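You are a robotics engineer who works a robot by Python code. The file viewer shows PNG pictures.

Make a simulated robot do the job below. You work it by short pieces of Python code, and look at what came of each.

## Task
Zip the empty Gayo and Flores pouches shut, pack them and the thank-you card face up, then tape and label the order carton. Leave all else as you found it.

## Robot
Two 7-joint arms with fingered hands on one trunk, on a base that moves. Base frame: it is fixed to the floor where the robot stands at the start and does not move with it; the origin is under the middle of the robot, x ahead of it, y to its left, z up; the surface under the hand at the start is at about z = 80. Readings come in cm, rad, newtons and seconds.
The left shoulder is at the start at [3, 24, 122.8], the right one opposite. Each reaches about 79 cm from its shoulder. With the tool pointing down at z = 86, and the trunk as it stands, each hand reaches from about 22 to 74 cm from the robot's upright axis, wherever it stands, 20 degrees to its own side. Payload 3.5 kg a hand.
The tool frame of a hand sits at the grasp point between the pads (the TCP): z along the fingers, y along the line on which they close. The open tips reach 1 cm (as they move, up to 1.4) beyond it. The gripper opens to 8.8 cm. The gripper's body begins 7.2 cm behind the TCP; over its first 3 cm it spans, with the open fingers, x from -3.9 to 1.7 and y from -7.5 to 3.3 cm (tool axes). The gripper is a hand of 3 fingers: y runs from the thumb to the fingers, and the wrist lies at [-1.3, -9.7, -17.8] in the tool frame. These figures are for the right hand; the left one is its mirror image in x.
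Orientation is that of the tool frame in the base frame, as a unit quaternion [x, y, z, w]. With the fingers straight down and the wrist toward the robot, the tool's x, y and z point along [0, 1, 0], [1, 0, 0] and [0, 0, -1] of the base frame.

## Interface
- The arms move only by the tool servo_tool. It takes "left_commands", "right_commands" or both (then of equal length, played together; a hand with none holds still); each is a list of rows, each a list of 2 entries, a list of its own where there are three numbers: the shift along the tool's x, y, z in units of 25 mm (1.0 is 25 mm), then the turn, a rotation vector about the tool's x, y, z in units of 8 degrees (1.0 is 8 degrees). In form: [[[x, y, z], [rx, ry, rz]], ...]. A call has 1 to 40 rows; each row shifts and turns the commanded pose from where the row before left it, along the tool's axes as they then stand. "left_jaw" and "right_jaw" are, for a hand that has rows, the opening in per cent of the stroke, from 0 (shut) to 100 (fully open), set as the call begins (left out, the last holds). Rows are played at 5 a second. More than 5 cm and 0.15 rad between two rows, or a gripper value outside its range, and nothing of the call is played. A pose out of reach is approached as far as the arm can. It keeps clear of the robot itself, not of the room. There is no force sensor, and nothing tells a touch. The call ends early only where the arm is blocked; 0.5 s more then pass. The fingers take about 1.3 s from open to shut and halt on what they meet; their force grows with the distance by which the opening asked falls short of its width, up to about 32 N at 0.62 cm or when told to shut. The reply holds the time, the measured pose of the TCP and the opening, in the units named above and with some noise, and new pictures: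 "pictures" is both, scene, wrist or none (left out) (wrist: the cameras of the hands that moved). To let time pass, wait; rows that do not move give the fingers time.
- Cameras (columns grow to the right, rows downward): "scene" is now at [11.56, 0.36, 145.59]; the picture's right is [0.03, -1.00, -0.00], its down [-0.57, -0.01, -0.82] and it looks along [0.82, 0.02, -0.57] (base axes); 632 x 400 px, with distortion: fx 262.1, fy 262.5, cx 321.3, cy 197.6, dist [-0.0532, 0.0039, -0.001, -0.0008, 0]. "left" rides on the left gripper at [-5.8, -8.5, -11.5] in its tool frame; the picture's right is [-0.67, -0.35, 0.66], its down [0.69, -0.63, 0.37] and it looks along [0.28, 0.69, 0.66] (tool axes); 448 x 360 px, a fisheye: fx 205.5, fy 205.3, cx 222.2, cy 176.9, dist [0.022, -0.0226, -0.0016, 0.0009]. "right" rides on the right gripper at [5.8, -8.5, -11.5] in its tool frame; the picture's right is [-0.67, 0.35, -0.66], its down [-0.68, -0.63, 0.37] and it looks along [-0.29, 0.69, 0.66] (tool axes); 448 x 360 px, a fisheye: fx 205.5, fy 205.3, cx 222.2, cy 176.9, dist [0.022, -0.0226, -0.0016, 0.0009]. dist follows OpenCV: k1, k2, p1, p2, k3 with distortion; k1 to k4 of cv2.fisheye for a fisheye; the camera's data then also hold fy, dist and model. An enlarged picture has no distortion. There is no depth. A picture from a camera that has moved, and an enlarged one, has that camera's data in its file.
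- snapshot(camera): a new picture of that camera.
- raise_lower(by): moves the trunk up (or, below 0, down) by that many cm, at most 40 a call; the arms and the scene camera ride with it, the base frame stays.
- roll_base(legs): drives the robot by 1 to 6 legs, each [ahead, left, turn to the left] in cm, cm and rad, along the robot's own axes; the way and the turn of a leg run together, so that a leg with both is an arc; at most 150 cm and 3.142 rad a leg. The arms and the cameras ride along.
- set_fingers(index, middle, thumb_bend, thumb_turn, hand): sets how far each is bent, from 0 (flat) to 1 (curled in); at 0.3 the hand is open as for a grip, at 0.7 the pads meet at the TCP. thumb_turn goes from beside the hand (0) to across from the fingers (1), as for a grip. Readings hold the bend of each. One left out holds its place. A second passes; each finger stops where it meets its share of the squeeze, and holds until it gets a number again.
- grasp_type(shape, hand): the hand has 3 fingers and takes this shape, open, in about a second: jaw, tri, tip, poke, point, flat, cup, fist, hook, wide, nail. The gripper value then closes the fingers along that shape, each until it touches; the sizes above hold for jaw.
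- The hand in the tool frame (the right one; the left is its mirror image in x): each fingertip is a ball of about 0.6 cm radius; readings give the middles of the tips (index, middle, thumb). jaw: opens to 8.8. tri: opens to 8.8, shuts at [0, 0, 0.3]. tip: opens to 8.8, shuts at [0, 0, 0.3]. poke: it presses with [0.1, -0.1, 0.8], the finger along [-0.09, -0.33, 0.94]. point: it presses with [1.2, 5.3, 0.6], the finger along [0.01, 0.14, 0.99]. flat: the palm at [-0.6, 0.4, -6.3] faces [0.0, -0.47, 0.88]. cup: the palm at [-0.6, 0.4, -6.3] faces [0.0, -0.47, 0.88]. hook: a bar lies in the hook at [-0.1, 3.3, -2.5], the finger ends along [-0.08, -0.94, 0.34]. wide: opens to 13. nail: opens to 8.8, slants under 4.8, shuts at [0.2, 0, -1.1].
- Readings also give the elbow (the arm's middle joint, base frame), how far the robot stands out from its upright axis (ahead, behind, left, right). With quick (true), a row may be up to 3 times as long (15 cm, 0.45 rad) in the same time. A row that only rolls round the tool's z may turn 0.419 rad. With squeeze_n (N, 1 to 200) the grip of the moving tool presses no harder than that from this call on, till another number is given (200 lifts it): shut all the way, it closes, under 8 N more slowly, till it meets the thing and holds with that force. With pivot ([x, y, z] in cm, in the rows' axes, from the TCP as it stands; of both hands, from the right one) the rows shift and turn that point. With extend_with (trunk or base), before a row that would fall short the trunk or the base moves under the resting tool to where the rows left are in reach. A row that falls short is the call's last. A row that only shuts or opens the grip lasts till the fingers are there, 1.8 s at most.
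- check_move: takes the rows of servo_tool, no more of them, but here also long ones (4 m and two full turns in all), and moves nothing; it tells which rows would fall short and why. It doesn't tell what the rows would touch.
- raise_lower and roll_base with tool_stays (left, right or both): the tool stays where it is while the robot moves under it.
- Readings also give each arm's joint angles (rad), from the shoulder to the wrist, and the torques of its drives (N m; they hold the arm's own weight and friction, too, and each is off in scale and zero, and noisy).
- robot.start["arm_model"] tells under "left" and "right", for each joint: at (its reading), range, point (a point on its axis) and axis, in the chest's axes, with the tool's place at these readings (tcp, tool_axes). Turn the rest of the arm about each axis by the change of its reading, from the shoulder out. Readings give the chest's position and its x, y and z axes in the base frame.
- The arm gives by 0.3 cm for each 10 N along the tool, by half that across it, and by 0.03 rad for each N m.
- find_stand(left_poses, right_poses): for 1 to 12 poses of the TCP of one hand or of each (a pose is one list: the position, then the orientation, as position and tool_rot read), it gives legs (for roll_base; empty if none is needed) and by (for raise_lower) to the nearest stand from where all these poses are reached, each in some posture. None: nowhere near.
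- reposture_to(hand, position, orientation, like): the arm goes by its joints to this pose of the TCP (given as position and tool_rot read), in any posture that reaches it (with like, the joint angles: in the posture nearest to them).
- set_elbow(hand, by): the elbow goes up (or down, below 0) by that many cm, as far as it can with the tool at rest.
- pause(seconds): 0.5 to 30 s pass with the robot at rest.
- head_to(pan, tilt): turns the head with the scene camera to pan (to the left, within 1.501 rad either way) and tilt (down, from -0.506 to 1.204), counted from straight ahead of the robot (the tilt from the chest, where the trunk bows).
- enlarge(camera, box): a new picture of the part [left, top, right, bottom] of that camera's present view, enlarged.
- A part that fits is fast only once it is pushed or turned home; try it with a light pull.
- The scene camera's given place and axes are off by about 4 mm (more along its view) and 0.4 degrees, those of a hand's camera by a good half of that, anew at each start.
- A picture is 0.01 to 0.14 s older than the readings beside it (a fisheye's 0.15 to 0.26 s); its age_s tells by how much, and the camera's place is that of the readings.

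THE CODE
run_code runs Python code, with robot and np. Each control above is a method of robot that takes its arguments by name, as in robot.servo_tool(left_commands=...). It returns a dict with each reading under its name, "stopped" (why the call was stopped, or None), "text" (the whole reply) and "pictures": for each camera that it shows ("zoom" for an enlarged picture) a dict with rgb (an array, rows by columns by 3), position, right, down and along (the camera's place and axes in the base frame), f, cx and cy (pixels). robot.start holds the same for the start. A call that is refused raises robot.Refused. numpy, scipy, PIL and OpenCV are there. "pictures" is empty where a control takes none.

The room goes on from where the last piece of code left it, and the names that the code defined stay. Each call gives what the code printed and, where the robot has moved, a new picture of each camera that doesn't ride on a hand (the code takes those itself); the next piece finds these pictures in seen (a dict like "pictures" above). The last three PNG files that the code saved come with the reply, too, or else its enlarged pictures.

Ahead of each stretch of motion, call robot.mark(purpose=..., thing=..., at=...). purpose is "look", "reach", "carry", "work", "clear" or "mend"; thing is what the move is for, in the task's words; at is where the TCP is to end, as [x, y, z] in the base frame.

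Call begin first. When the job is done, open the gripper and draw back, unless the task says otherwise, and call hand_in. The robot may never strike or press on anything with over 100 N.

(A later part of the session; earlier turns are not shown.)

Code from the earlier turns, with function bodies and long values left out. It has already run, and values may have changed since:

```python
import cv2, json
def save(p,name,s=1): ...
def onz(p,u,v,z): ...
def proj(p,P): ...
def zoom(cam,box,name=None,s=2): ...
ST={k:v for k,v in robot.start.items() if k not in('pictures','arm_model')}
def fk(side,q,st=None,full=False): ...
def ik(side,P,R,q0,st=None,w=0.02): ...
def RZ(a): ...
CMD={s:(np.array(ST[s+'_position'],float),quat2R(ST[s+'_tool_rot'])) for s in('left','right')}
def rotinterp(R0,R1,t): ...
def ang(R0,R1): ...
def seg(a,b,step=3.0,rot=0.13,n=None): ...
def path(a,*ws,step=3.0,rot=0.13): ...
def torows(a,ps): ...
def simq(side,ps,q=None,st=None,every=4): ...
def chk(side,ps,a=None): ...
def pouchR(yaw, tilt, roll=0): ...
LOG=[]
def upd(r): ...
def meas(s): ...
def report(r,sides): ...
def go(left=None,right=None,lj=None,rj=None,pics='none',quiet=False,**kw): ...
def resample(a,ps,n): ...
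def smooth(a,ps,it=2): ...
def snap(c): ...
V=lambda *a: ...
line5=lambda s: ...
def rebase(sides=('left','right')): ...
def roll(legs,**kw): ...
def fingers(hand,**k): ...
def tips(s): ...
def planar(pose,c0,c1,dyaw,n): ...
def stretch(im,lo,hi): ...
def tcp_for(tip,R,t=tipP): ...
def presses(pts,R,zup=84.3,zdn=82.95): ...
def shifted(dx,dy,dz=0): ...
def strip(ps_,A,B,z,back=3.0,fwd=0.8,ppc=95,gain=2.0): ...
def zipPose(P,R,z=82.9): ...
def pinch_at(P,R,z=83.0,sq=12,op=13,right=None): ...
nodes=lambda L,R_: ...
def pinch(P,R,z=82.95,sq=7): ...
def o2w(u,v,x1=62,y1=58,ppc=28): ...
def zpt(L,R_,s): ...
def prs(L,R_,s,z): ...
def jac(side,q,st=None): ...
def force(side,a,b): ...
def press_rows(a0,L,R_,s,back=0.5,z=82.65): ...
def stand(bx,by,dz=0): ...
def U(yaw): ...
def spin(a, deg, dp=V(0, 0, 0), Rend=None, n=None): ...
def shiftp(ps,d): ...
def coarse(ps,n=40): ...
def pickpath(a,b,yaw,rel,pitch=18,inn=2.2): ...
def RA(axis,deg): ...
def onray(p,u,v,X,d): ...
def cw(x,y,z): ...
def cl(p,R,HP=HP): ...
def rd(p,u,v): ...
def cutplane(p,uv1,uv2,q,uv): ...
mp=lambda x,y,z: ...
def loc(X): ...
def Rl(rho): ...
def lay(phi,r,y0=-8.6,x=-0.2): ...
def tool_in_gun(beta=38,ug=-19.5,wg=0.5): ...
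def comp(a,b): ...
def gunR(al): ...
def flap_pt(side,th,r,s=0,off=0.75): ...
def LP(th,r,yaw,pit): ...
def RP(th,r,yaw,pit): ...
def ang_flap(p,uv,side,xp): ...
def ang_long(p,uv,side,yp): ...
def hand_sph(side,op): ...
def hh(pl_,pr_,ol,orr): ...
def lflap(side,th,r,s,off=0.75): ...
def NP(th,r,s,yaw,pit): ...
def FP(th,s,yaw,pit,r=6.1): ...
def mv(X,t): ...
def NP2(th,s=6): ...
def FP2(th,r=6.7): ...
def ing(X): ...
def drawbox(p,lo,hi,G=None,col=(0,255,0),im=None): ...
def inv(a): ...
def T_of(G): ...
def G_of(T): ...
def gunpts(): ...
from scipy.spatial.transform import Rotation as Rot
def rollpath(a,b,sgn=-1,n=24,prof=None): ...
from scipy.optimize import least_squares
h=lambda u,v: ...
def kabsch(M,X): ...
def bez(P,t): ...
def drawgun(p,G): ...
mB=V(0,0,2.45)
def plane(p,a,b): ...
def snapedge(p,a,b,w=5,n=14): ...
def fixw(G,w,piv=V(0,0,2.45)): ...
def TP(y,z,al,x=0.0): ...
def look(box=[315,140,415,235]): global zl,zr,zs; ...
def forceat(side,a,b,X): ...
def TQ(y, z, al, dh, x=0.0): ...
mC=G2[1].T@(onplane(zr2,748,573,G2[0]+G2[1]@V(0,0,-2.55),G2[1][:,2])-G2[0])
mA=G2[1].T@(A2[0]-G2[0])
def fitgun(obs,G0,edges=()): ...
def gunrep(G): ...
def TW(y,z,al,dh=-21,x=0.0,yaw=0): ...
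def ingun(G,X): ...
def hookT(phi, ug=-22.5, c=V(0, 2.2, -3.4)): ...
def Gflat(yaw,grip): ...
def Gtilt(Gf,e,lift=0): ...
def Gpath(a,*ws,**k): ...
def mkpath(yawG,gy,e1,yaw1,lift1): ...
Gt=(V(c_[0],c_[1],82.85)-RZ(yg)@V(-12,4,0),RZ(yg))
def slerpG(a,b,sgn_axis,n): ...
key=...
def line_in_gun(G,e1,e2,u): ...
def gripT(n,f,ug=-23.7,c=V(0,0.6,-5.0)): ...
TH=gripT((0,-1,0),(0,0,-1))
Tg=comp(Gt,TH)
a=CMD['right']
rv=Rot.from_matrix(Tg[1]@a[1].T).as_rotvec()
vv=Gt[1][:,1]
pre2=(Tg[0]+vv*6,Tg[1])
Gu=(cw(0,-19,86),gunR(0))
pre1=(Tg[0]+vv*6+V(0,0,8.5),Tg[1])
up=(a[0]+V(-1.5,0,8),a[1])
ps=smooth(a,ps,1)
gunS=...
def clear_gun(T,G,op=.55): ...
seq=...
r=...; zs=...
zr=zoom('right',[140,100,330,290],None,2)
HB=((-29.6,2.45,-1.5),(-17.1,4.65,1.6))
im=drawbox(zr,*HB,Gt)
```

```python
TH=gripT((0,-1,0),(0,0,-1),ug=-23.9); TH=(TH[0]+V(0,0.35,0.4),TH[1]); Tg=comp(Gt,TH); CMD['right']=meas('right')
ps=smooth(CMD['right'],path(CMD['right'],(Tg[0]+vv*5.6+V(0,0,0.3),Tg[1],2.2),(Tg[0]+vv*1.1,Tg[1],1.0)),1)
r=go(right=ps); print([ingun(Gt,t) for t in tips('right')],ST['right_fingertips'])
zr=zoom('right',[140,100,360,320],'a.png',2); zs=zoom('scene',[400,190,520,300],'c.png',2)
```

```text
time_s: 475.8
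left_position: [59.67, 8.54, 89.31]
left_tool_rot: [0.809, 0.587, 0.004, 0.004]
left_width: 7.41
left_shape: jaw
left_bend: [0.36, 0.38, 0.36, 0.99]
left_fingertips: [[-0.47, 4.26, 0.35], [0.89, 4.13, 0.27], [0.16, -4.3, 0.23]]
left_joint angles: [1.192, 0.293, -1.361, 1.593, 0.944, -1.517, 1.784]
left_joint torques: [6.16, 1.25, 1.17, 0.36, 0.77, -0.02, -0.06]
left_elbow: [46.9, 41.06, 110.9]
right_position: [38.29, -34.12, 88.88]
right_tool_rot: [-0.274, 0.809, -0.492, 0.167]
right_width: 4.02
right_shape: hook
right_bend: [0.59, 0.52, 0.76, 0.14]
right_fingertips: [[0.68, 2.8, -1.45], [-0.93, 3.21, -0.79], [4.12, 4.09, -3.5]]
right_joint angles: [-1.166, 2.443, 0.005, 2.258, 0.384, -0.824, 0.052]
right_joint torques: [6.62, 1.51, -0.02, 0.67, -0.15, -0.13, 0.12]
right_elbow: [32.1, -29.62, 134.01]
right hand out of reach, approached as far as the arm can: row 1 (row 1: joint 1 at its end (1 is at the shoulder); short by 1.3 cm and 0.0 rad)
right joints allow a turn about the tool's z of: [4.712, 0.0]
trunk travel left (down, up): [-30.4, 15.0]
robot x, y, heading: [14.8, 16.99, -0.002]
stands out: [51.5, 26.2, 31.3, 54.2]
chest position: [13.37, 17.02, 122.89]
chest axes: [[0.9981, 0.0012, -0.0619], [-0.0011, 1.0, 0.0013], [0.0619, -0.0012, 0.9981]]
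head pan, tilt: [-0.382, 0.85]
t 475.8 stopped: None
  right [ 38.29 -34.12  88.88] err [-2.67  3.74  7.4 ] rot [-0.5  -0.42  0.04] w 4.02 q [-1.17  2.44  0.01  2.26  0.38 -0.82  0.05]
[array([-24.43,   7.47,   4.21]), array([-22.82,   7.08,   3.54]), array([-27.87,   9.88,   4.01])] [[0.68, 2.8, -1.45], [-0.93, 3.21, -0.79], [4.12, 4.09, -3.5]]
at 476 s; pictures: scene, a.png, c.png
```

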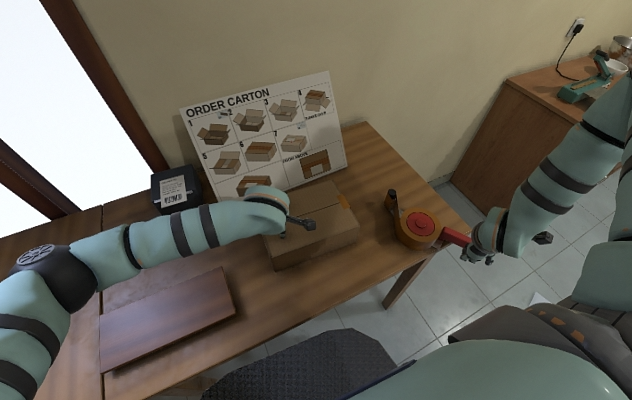

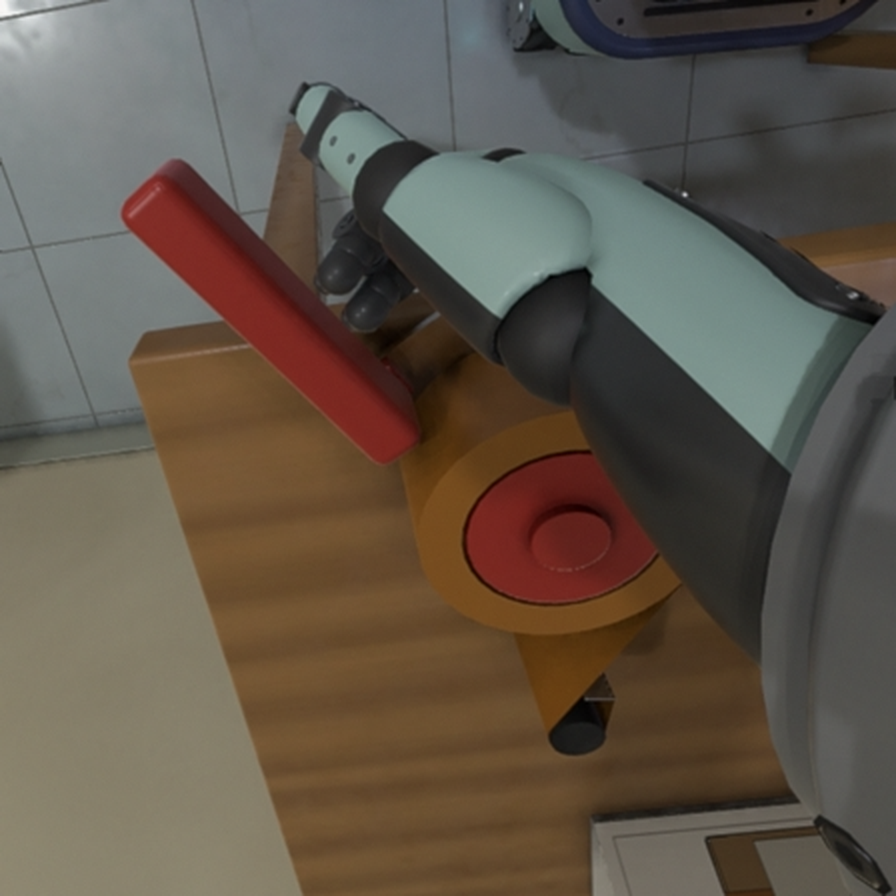

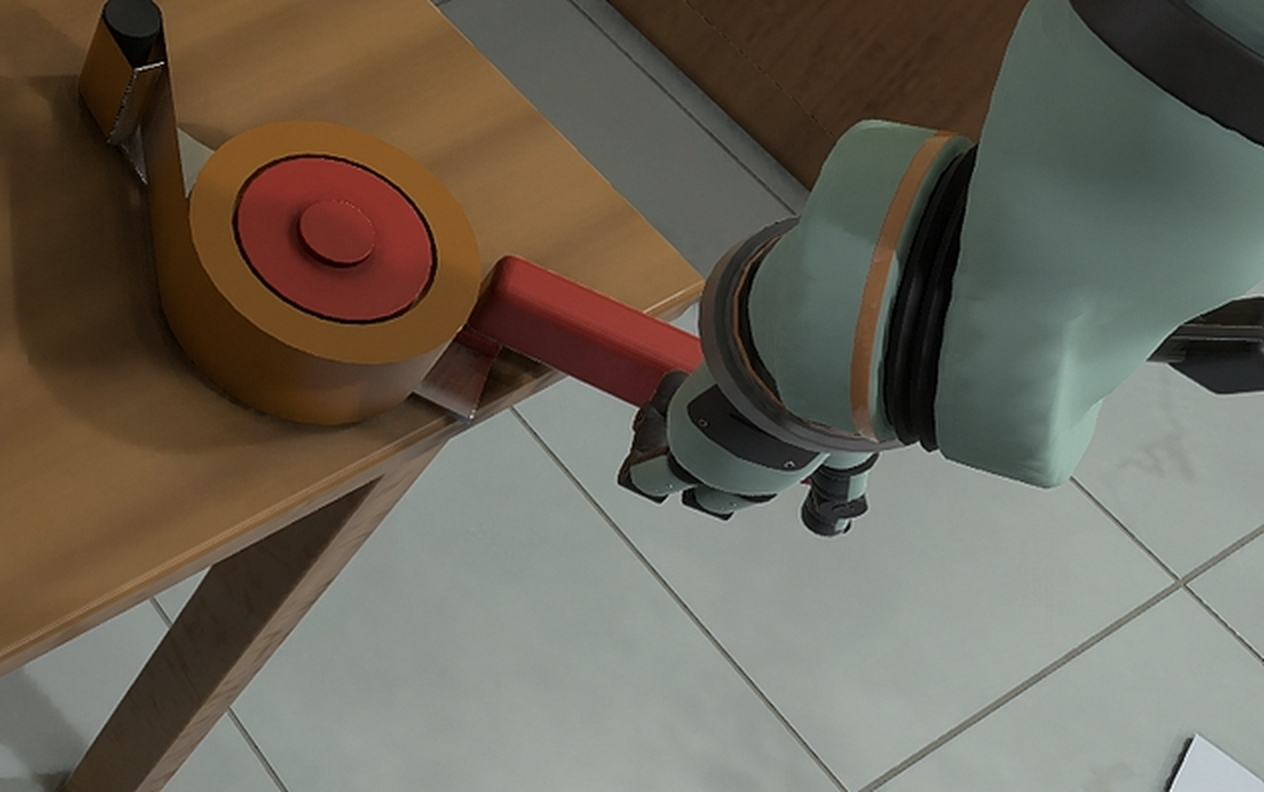

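```python
r=robot.set_elbow(hand='right',by=-14); upd(r); print(r['stopped'],ST['right_joint angles'],ST['right_elbow'],meas('right')[0])
CMD['right']=meas('right')
ps=smooth(CMD['right'],path(CMD['right'],(Tg[0]+vv*5.6+V(0,0,0.3),Tg[1],2.0),(Tg[0]+vv*1.1,Tg[1],1.0)),1)
r=chk('right',ps+[comp(g,TH) for g in slerpG(Gt,Gu,V(0,0,1),12)]+[comp((p,gunR(al)),TH) for p,al in key[:4]])
if 'every row' in r['text']:
    r=go(right=ps); print([ingun(Gt,t) for t in tips('right')],ST['right_fingertips'])
    zr=zoom('right',[140,100,360,320],'a.png',2); zs=zoom('scene',[400,190,520,300],'c.png',2)
```

```text
None [-1.166, 2.443, 0.003, 2.258, 0.382, -0.822, 0.054] [32.58, -29.46, 134.12] [ 38.29 -34.13  88.88]
right hand would fall short: row 1, 2, 3, 4, 5, 6, 7, 8, 9, 10, 11, 12, 13, 14, 15, 16, 17, 18, 19, 20, 21, 22, 23, 24, 25 (row 1: joint 1 at its end (1 is at the shoulder); short by 1.8 cm and 0.0 rad; another posture of the arm reaches the last pose; with extend_with the robot looks for a place from which the rows are in reach)
right fingertips at the last pose, as now bent (base frame): [[62.9, 5.6, 114.4], [63.6, 5.7, 112.7], [63.1, 3.7, 118.1]]
at 476 s; pictures: scene
```

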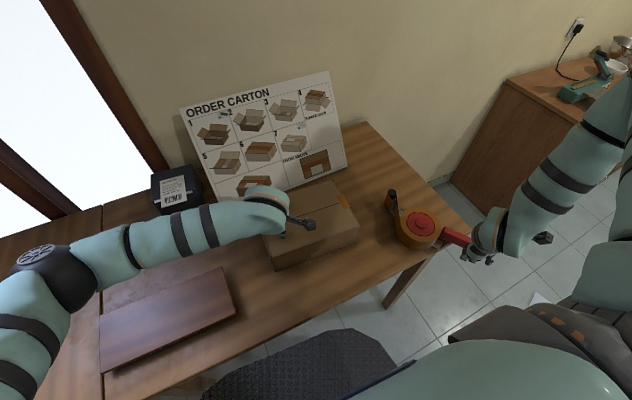

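```python
print(r['text'][:0]); q0=np.array(ST['right_joint angles']); T0=meas('right')
# self-motion ignoring limits
q=q0.copy(); d0=None
for sgn in(1,-1):
    q=q0.copy(); d0=None; out=[]
    for i in range(60):
        J=jac('right',q); d=np.linalg.svd(J)[2][-1]
        d=d*np.sign(d@d0) if d0 is not None else d*sgn; d0=d; q=q+0.05*d
        for _ in range(2):
            p,R=fk('right',q)[:2]; e=np.r_[(T0[0]-p)/100,Rot.from_matrix(T0[1]@R.T).as_rotvec()]; q=q+np.linalg.pinv(jac('right',q))@e
        if i%8==7: out.append(q.copy())
    print(np.array(out))
def hook_sph():
    S=hand_sph('right',.3).copy(); S[0]=(.7,2.8,-1.45,.65); S[1]=(-.9,3.3,-.8,.65); S[2]=(-.2,4.8,-2.2,1.6); S[3]=(-.2,5,-4.2,1.6); S[7]=(4.1,4.1,-3.5,.7); S[8]=(3.6,1.5,-5,1); S[9]=(2.5,-1,-7,1.6); return S
def clr(T,G,S):
    X=T[0]+S[:,:3]@T[1].T; Y=G[0]+gunS[:,:3]@G[1].T
    return round((np.linalg.norm(X[:,None]-Y[None],axis=2)-S[:,3][:,None]-gunS[:,3][None]).min(),1),round((X[:,2]-S[:,3]).min(),1)
Tp=(Tg[0]+vv*7+V(0,0,5),Tg[1])
for like in([-0.37,1.16,-0.16,1.94,0.87,-1.28,-1.35],[-0.7,1.5,-0.1,2.1,0.7,-1.1,-0.9]):
    q1,e=ik('right',*Tp,np.array(like)); print(q1,e)
    for t in np.linspace(0,1,7):
        T=fk('right',q0+(q1-q0)*t)[:2]; print('  ',T[0],clr(T,Gt,hook_sph()))
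```

```text
[[-1.19  2.64 -0.08  2.25  0.23 -0.79  0.36]
 [-1.22  2.83 -0.16  2.25  0.08 -0.81  0.66]
 [-1.26  3.01 -0.24  2.24 -0.05 -0.85  0.98]
 [-1.32  3.21 -0.32  2.24 -0.14 -0.93  1.29]
 [-1.41  3.4  -0.42  2.23 -0.19 -1.04  1.59]
 [-1.51  3.59 -0.55  2.23 -0.19 -1.17  1.87]
 [-1.65  3.76 -0.69  2.22 -0.15 -1.3   2.14]]
[[-1.22  2.26  0.15  2.25  0.54 -0.88 -0.22]
 [-1.38  2.12  0.39  2.24  0.64 -0.94 -0.41]
 [-1.63  2.05  0.67  2.22  0.68 -0.98 -0.5 ]
 [-1.9   2.03  0.96  2.21  0.69 -1.   -0.55]
 [-2.18  2.01  1.24  2.2   0.68 -1.01 -0.58]
 [-2.47  2.01  1.52  2.2   0.68 -1.02 -0.61]
 [-2.75  2.01  1.8   2.2   0.67 -1.03 -0.63]]
[-0.6   1.19 -0.03  2.27  0.87 -1.45 -1.15] 1.2373251041181698e-05
   [ 37.98 -34.21  88.99] (np.float64(2.7), np.float64(84.1))
   [ 38.59 -36.61  90.83] (np.float64(1.9), np.float64(85.6))
   [ 38.32 -38.26  91.77] (np.float64(1.9), np.float64(86.3))
   [ 37.62 -38.91  91.66] (np.float64(1.8), np.float64(86.1))
   [ 36.97 -38.36  90.54] (np.float64(1.2), np.float64(85.1))
   [ 36.79 -36.47  88.67] (np.float64(1.4), np.float64(83.5))
   [ 37.38 -33.17  86.48] (np.float64(2.6), np.float64(81.7))
[-0.54  1.46 -0.22  2.27  0.82 -1.29 -0.93] 1.582036215328636e-05
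   [ 37.98 -34.21  88.99] (np.float64(2.7), np.float64(84.1))
   [ 38.28 -36.65  90.77] (np.float64(2.0), np.float64(85.6))
   [ 37.91 -38.21  91.6 ] (np.float64(2.0), np.float64(86.2))
   [ 37.27 -38.75  91.43] (np.float64(1.8), np.float64(86.0))
   [ 36.78 -38.15  90.34] (np.float64(1.3), np.float64(85.0))
   [ 36.74 -36.3   88.57] (np.float64(1.6), np.float64(83.4))
   [ 37.38 -33.17  86.48] (np.float64(2.6), np.float64(81.7))
at 476 s; pictures: none, as the robot has not moved
```

```python
Tp=(Tg[0]+vv*7+V(0,0,7.5),Tg[1]); q1,e=ik('right',*Tp,np.array([-0.5,1.3,-0.15,2.2,0.85,-1.3,-1.1])); print(q1,[clr(fk('right',q0+(q1-q0)*t)[:2],Gt,hook_sph())[0] for t in np.linspace(0,1,7)])
r=robot.reposture_to(hand='right',position=[float(x) for x in Tp[0]],orientation=[float(x) for x in Rot.from_matrix(Tp[1]).as_quat()],like=[float(x) for x in q1]); upd(r)
print(r['time_s'],r['stopped'],ST['right_joint angles'],ST['right_elbow'],meas('right')[0]-Tp[0]); CMD['right']=Tp
ps=smooth(CMD['right'],path(CMD['right'],(Tg[0]+vv*5.6+V(0,0,0.3),Tg[1],2.0),(Tg[0]+vv*1.1,Tg[1],1.0)),1)
r=chk('right',ps+[comp(g,TH) for g in slerpG(Gt,Gu,V(0,0,1),20)]+[comp((p,gunR(al)),TH) for p,al in key[:4]])
```

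```text
[-0.66  1.39 -0.01  2.33  0.92 -1.39 -1.02] [np.float64(2.7), np.float64(2.2), np.float64(2.4), np.float64(2.5), np.float64(2.5), np.float64(2.9), np.float64(3.6)]
478.3 None [-0.675, 1.386, 0.005, 2.33, 0.916, -1.379, -1.026] [9.38, -36.09, 119.53] [-0.03  0.14 -0.06]
every row is in reach
right fingertips at the last pose, as now bent (base frame): [[63.1, 5.4, 114.3], [63.7, 5.6, 112.7], [63.3, 3.6, 118.1]]
at 478 s; pictures: scene
```

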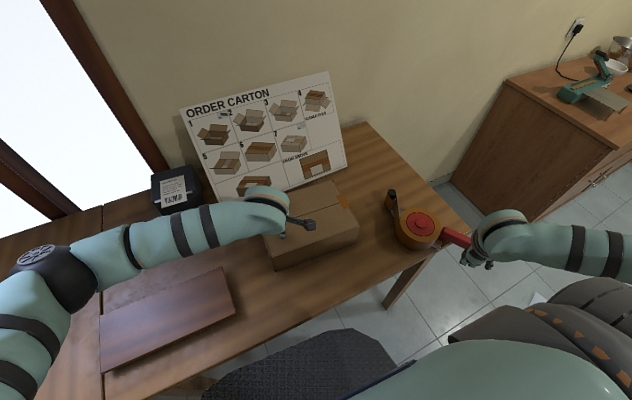

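```python
r=go(right=ps); print([ingun(Gt,t) for t in tips('right')],ST['right_fingertips'])
zr=zoom('right',[140,100,360,320],'a.png',2); zs=zoom('scene',[400,190,520,300],'c.png',2)
```

```text
t 480.4 stopped: None
  right [ 40.94 -37.89  81.63] err [-0.02 -0.03  0.15] rot [0.06 0.03 0.02] w 4.02 q [-0.4   1.25 -0.23  1.97  0.83 -1.2  -1.25]
[array([-24.61,   2.89,  -3.01]), array([-23.07,   2.48,  -3.6 ]), array([-28.06,   5.31,  -3.18])] [[0.68, 2.8, -1.45], [-0.86, 3.13, -0.81], [4.12, 4.09, -3.5]]
at 480 s; pictures: scene, a.png, c.png
```

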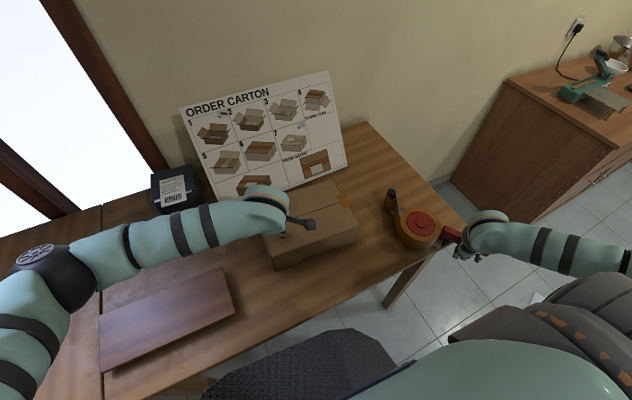

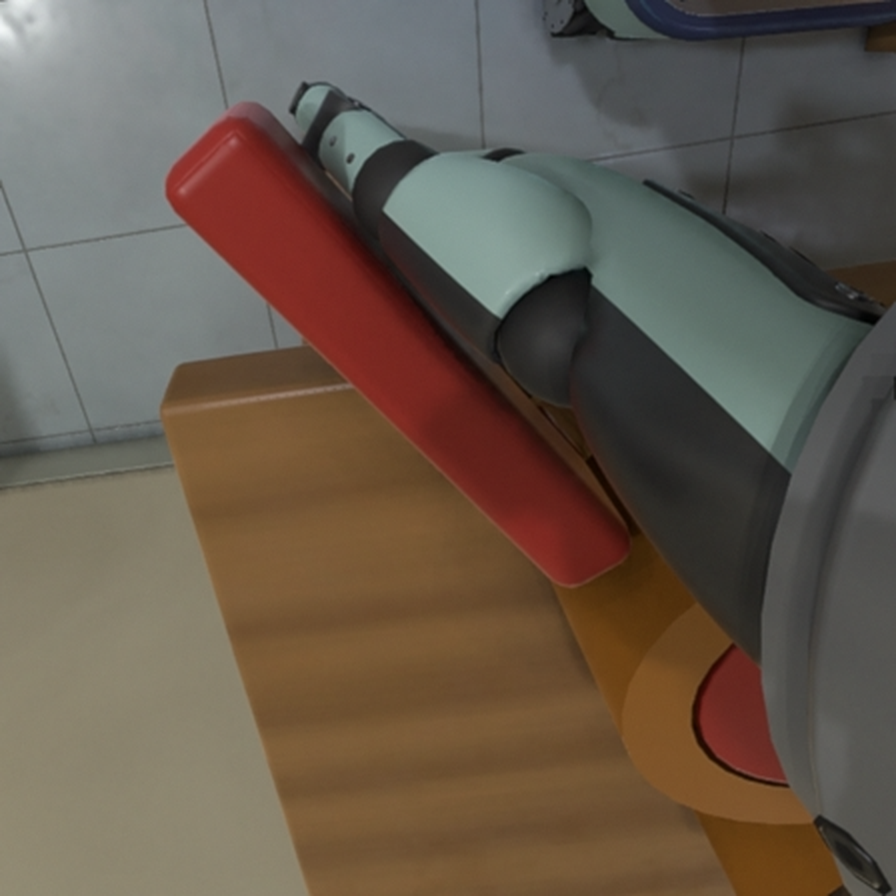

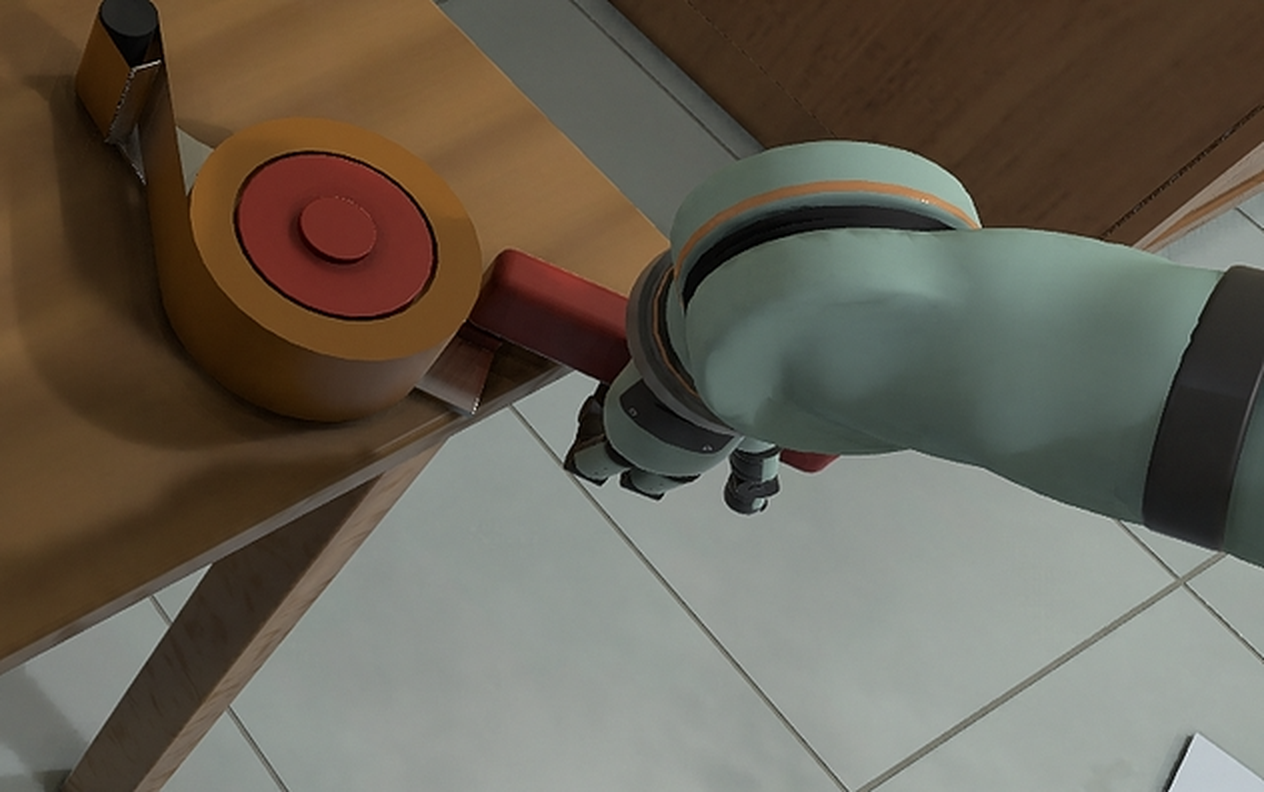

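```python
piv=Gt[0]+Gt[1]@V(-27.8,4.8,0); a=CMD['right']; Q=RZ(-9); T1=(piv+Q@(a[0]-piv)+V(0,0,-0.3),Q@a[1])
r=go(right=path(a,T1,rot=.055)); l11=LOG[-1]
r=go(right=[T1]*7,rj=0,squeeze_n=200); l12=LOG[-1]; print([ingun(Gt,t) for t in tips('right')],ST['right_fingertips'],ST['right_bend'],force('right',l11,l12))
zr=zoom('right',[140,100,360,320],'a.png',2); zs=zoom('scene',[380,180,520,300],'c.png',2)
```

```text
t 481.4 stopped: None
  right [ 40.71 -38.8   81.13] err [ 0.01 -0.04 -0.05] rot [0.24 0.13 0.05] w 4.02 q [-0.36  1.22 -0.23  1.94  0.88 -1.3  -1.13]
t 483.7 stopped: None
  right [ 40.73 -38.83  81.12] err [ 0.03 -0.07 -0.06] rot [-0.31 -0.19 -0.26] w 0.63 q [-0.35  1.21 -0.23  1.94  0.87 -1.31 -1.11]
[array([-24.65,   3.43,  -0.18]), array([-23.27,   2.49,   0.05]), array([-27.97,   5.32,  -3.72])] [[0.58, 0.35, -4.0], [-0.93, -0.18, -3.48], [4.16, 4.1, -3.54]] [0.92, 0.89, 0.76, 0.13] [ 0.1  -0.26 -0.65]
at 484 s; pictures: scene, a.png, c.png
```

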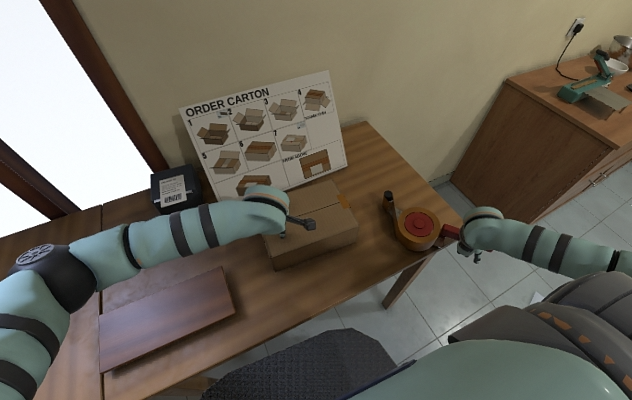

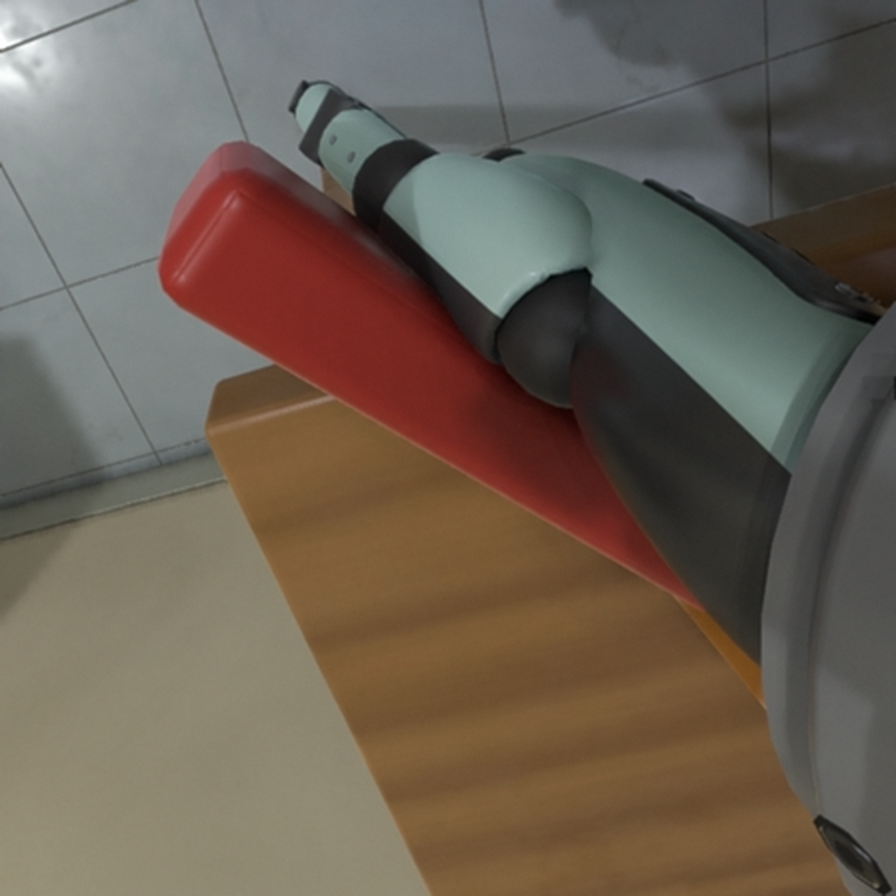

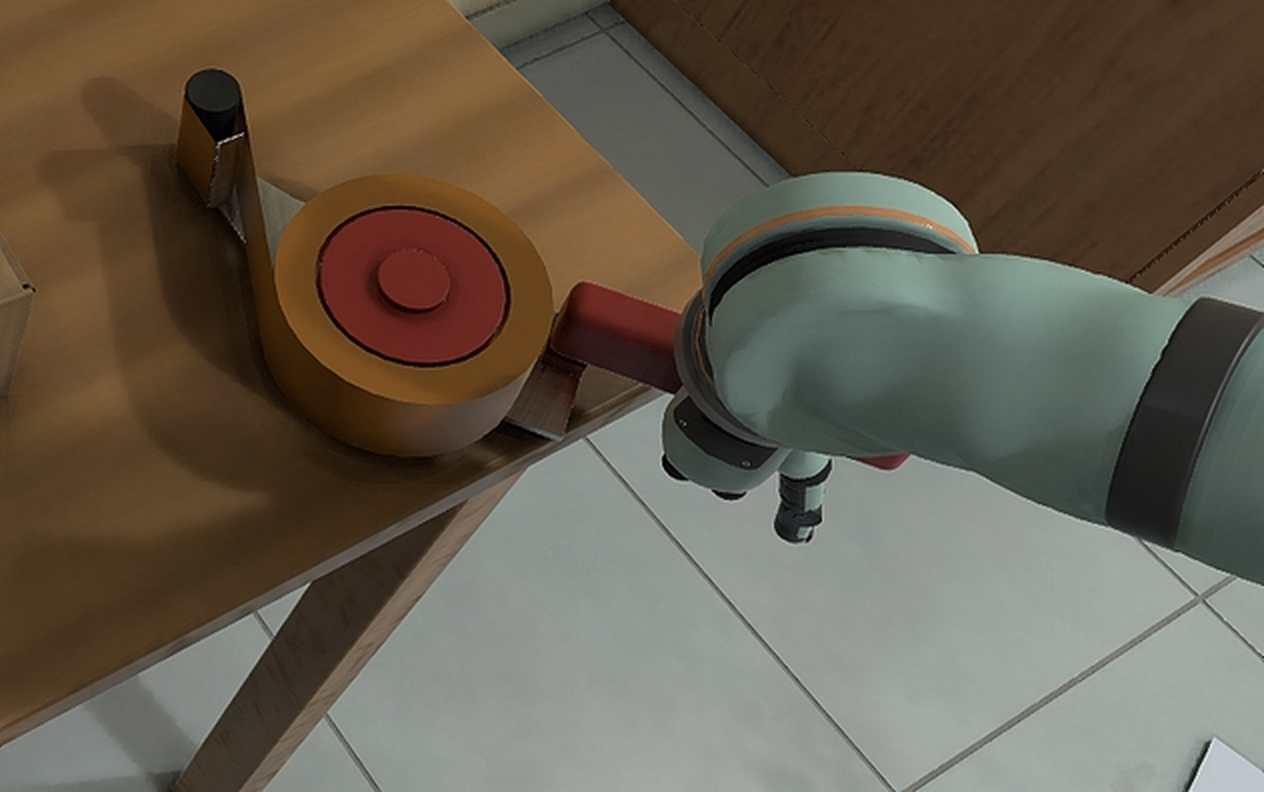

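```python
robot.mark(purpose='mend',thing='tape gun (handle, full grip)',at=[float(x) for x in CMD['right'][0]])
r=go(right=[T1]*6,rj=100); print(ST['right_fingertips'],ST['right_bend'])
zr=zoom('right',[140,100,360,320],None,2); zs=zoom('scene',[380,180,520,300],'c.png',2); HB=((-29.6,2.85,-1.5),(-17.1,4.95,1.6)); save(drawbox(zr,*HB,Gt),'a.png')
```

```text
t 485.7 stopped: None
  right [ 40.72 -38.78  81.16] err [ 0.02 -0.02 -0.02] rot [0.24 0.13 0.05] w 4.0 q [-0.36  1.21 -0.23  1.94  0.88 -1.31 -1.12]
[[0.76, 2.83, -1.41], [-0.92, 2.97, -0.99], [4.2, 4.05, -3.44]] [0.59, 0.53, 0.76, 0.13]
at 486 s; pictures: scene, c.png, a.png
```

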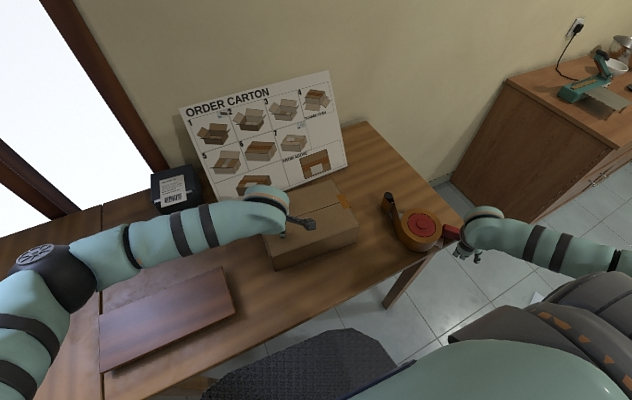

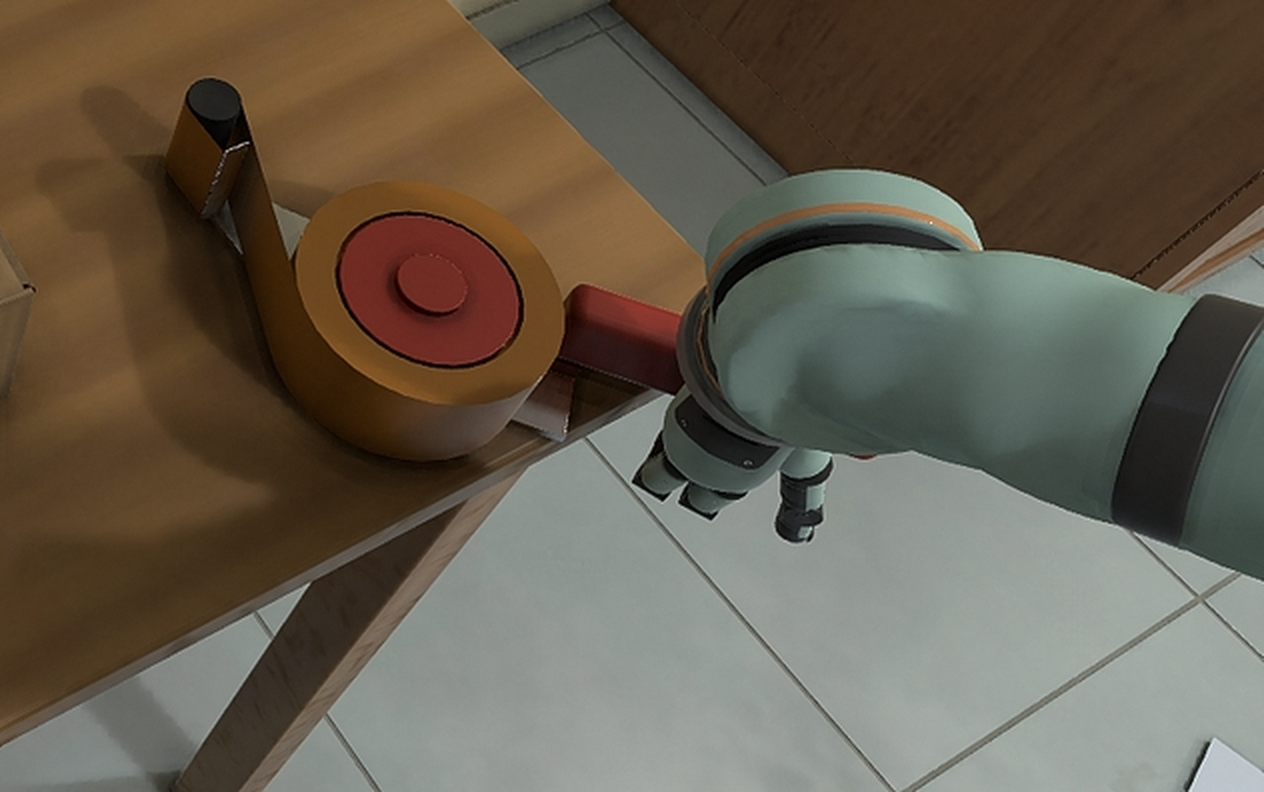

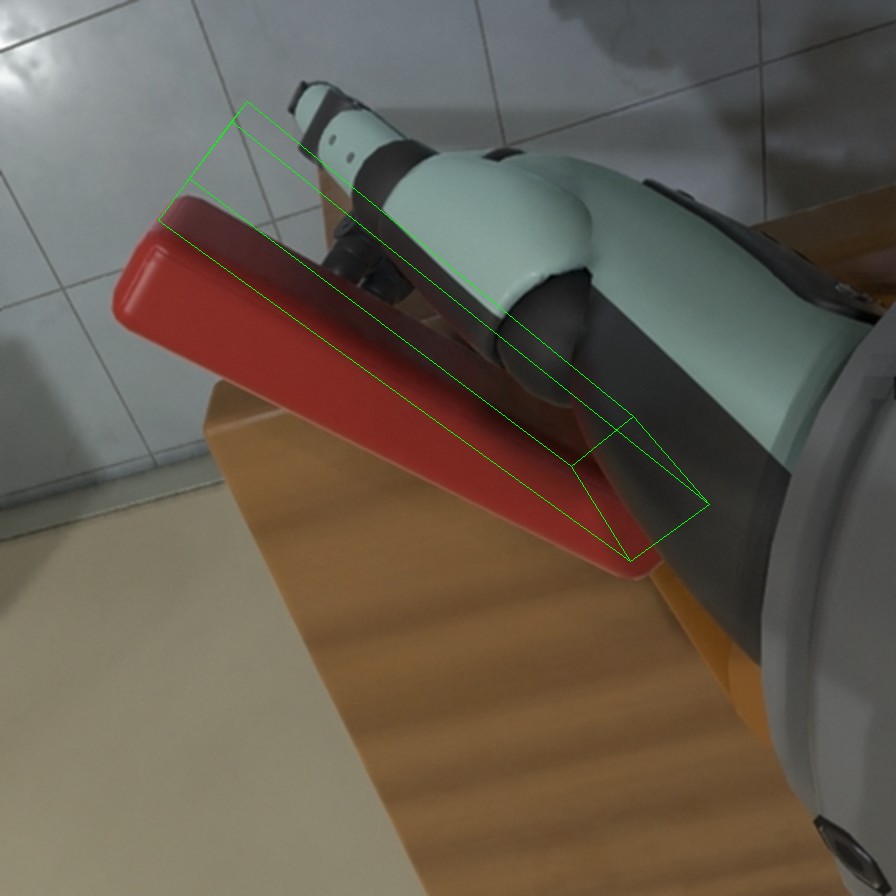

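```python
def flatfit(obs,G0):
    def res(x):
        G=(G0[0]+V(x[0],x[1],0),RZ(x[2])@G0[1]); out=[]
        for p,m,u,v in obs: out+=list(onz(p,u,v,82.85+m[2])[:2]-(G[0]+G[1]@np.array(m,float))[:2])
        return out
    s=least_squares(res,[0,0,0]); x=s.x; print(np.round(res(x),2)); G=(G0[0]+V(x[0],x[1],0),RZ(x[2])@G0[1]); print(G[0],np.degrees(np.arctan2(G[1][1,0],G[1][0,0]))); return G
Gt2=flatfit([(zs,mA,432,283),(zs,mB,214,101),(zs,mC,564,438)],Gt)
print([ingun(Gt2,onz(zr,*uv,84.4)) for uv in[(118,318),(630,578),(160,232),(560,478)]])
E_a=Gt[0]+Gt[1]@V(-15.12,10.88,-2.85); E_b=Gt[0]+Gt[1]@V(-24.66,-3.53,-2.85); print(E_a,E_b,ingun(Gt2,E_a),ingun(Gt2,E_b))
print([ingun(Gt2,onz(zr,*uv,80)) for uv in[(207,430),(283,409)]])
T=meas('right'); print(ingun(Gt2,T[0]+T[1]@V(0,.6,-5)),[ingun(Gt2,t) for t in tips('right')])
save(drawbox(zr,*HB,Gt2),'a.png'); save(drawbox(zs,*HB,Gt2),'c.png')
```

```text
[-0.07 -0.15 -0.03  0.03  0.1   0.13]
[ 59.46 -22.02  82.85] 45.39998996375276
[array([-29.37,   3.28,   1.55]), array([-16.77,   3.21,   1.55]), array([-29.43,   5.17,   1.55]), array([-20.  ,   4.59,   1.55])]
[ 41.51 -24.13  80.  ] [ 42.69 -41.37  80.  ] [-14.1   11.3   -2.85] [-25.55  -1.64  -2.85]
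[array([-25.86,  -1.37,  -2.85]), array([-24.34,   0.39,  -2.85])]
[-23.73   6.06   0.15] [array([-25.07,   4.27,  -3.51]), array([-23.55,   3.49,  -3.84]), array([-27.67,   7.54,  -3.63])]
at 486 s; pictures: a.png, c.png
```

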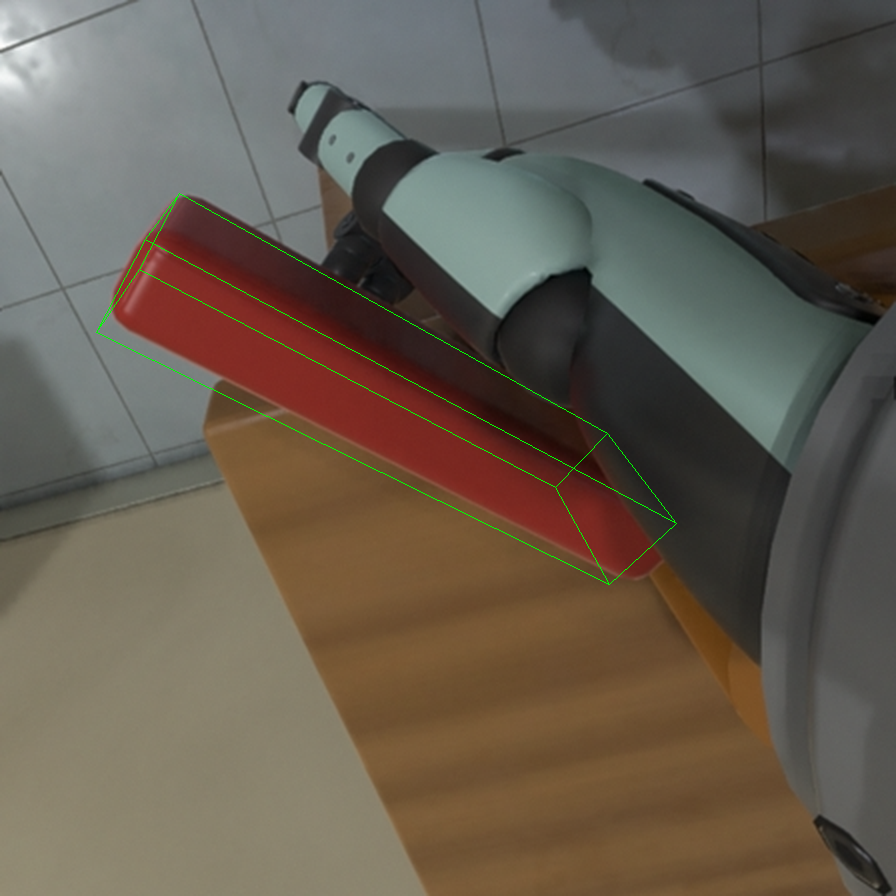

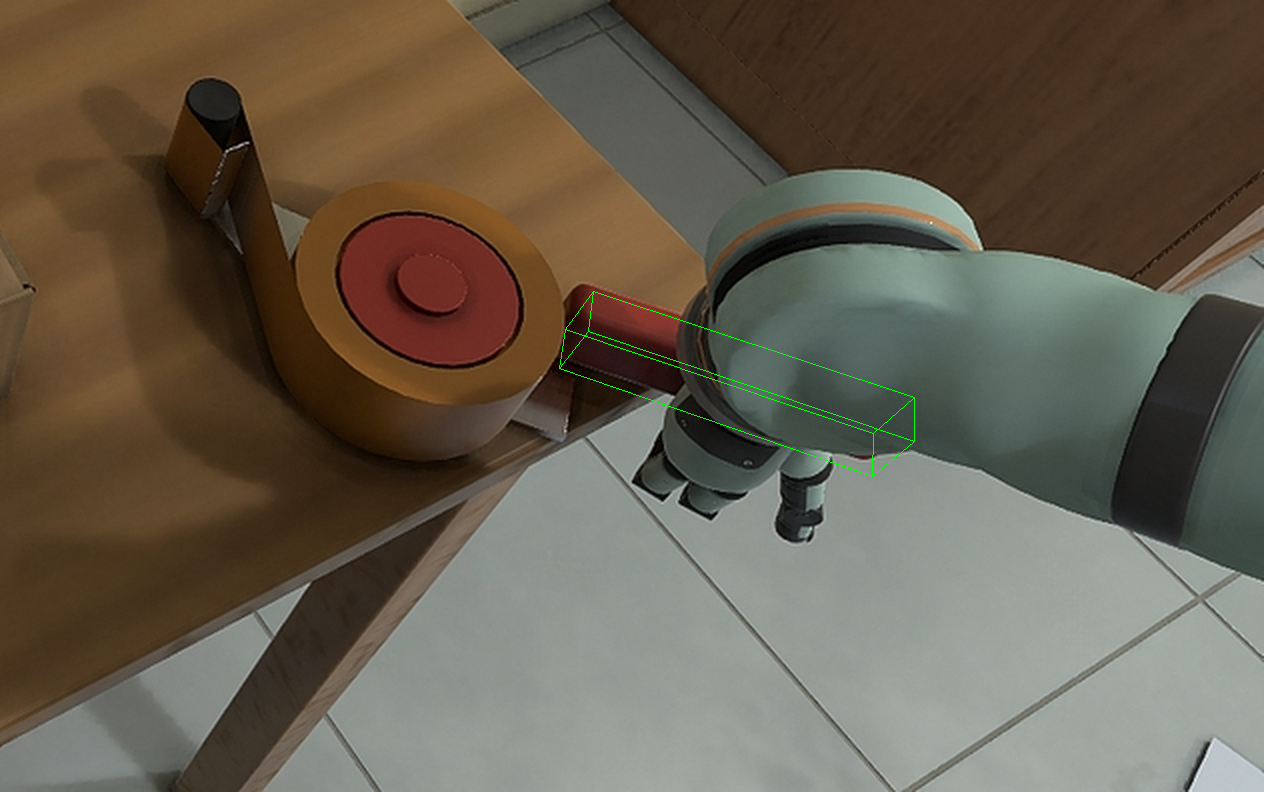

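```python
T2=(T1[0]+V(-0.15,-1.0,0.1),T1[1]); r=go(right=[T2]); l11=LOG[-1]
r=fingers('right',index=0.69,middle=0.69); print([ingun(Gt2,t) for t in tips('right')])
zr=zoom('right',[140,100,360,320],None,2); save(drawbox(zr,*HB,Gt2),'a.png')
```

```text
t 486.4 stopped: None
  right [ 40.53 -39.66  81.38] err [-0.02  0.1   0.1 ] rot [0.24 0.13 0.05] w 4.0 q [-0.37  1.24 -0.22  1.92  0.89 -1.27 -1.15]
t 487.6 None [-0.02  0.11  0.08] [[0.38, -0.03, -0.54], [-0.84, 0.69, 0.37], [4.2, 4.05, -3.44]] [0.75, 0.69, 0.76, 0.14]
[array([-26.07,   1.65,  -1.21]), array([-25.04,   0.86,  -2.27]), array([-28.42,   7.06,  -3.43])]
at 488 s; pictures: scene, a.png
```

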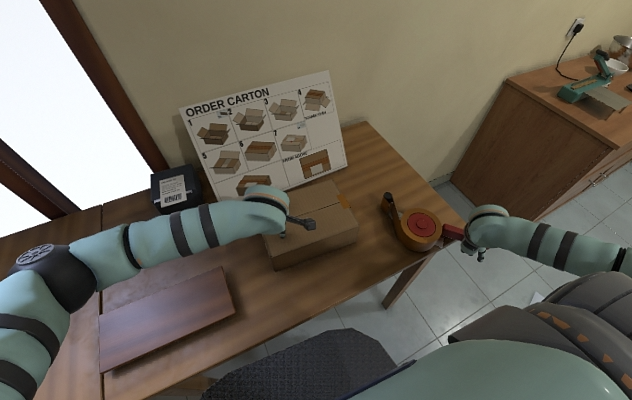

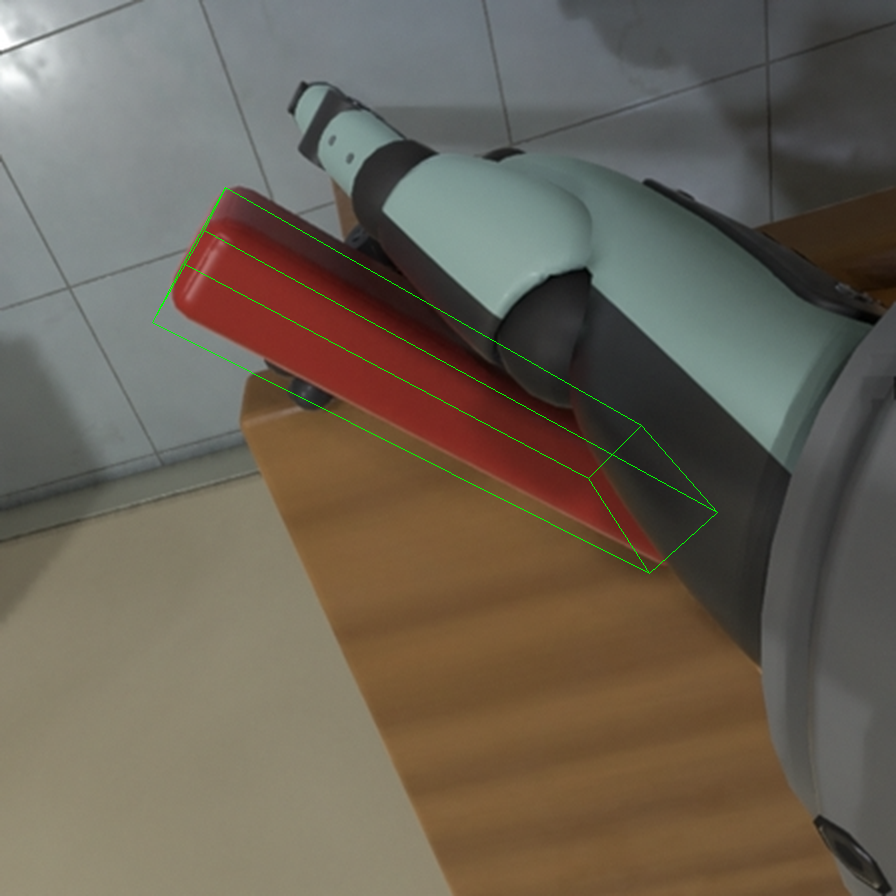

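```python
r=fingers('right',index=1.0,middle=1.0); print([ingun(Gt2,t) for t in tips('right')])
r=robot.pause(seconds=0.5); upd(r); print(ST['right_fingertips'],ST['right_bend'],ST['right_joint torques'],l11['right_joint torques'])
zr=zoom('right',[140,100,360,320],None,2); save(drawbox(zr,*HB,Gt2),'a.png'); zs=zoom('scene',[380,180,520,300],'c.png',2)
```

```text
t 488.9 None [-0.01  0.08  0.08] [[0.42, -1.58, -1.53], [-0.84, -1.73, -3.24], [4.2, 4.05, -3.44]] [0.82, 0.9, 0.76, 0.14]
[array([-26.08,   1.78,   0.62]), array([-24.46,   2.78,   1.56]), array([-28.43,   7.03,  -3.45])]
[[0.4, -1.66, -1.82], [-0.77, -1.29, -3.75], [4.2, 4.05, -3.44]] [0.84, 0.93, 0.76, 0.13] [2.4, 9.5, 4.67, 2.51, -0.39, -0.25, 0.04] [1.61, 10.48, 4.38, 2.06, -0.23, -0.14, 0.05]
at 489 s; pictures: scene, a.png, c.png
```

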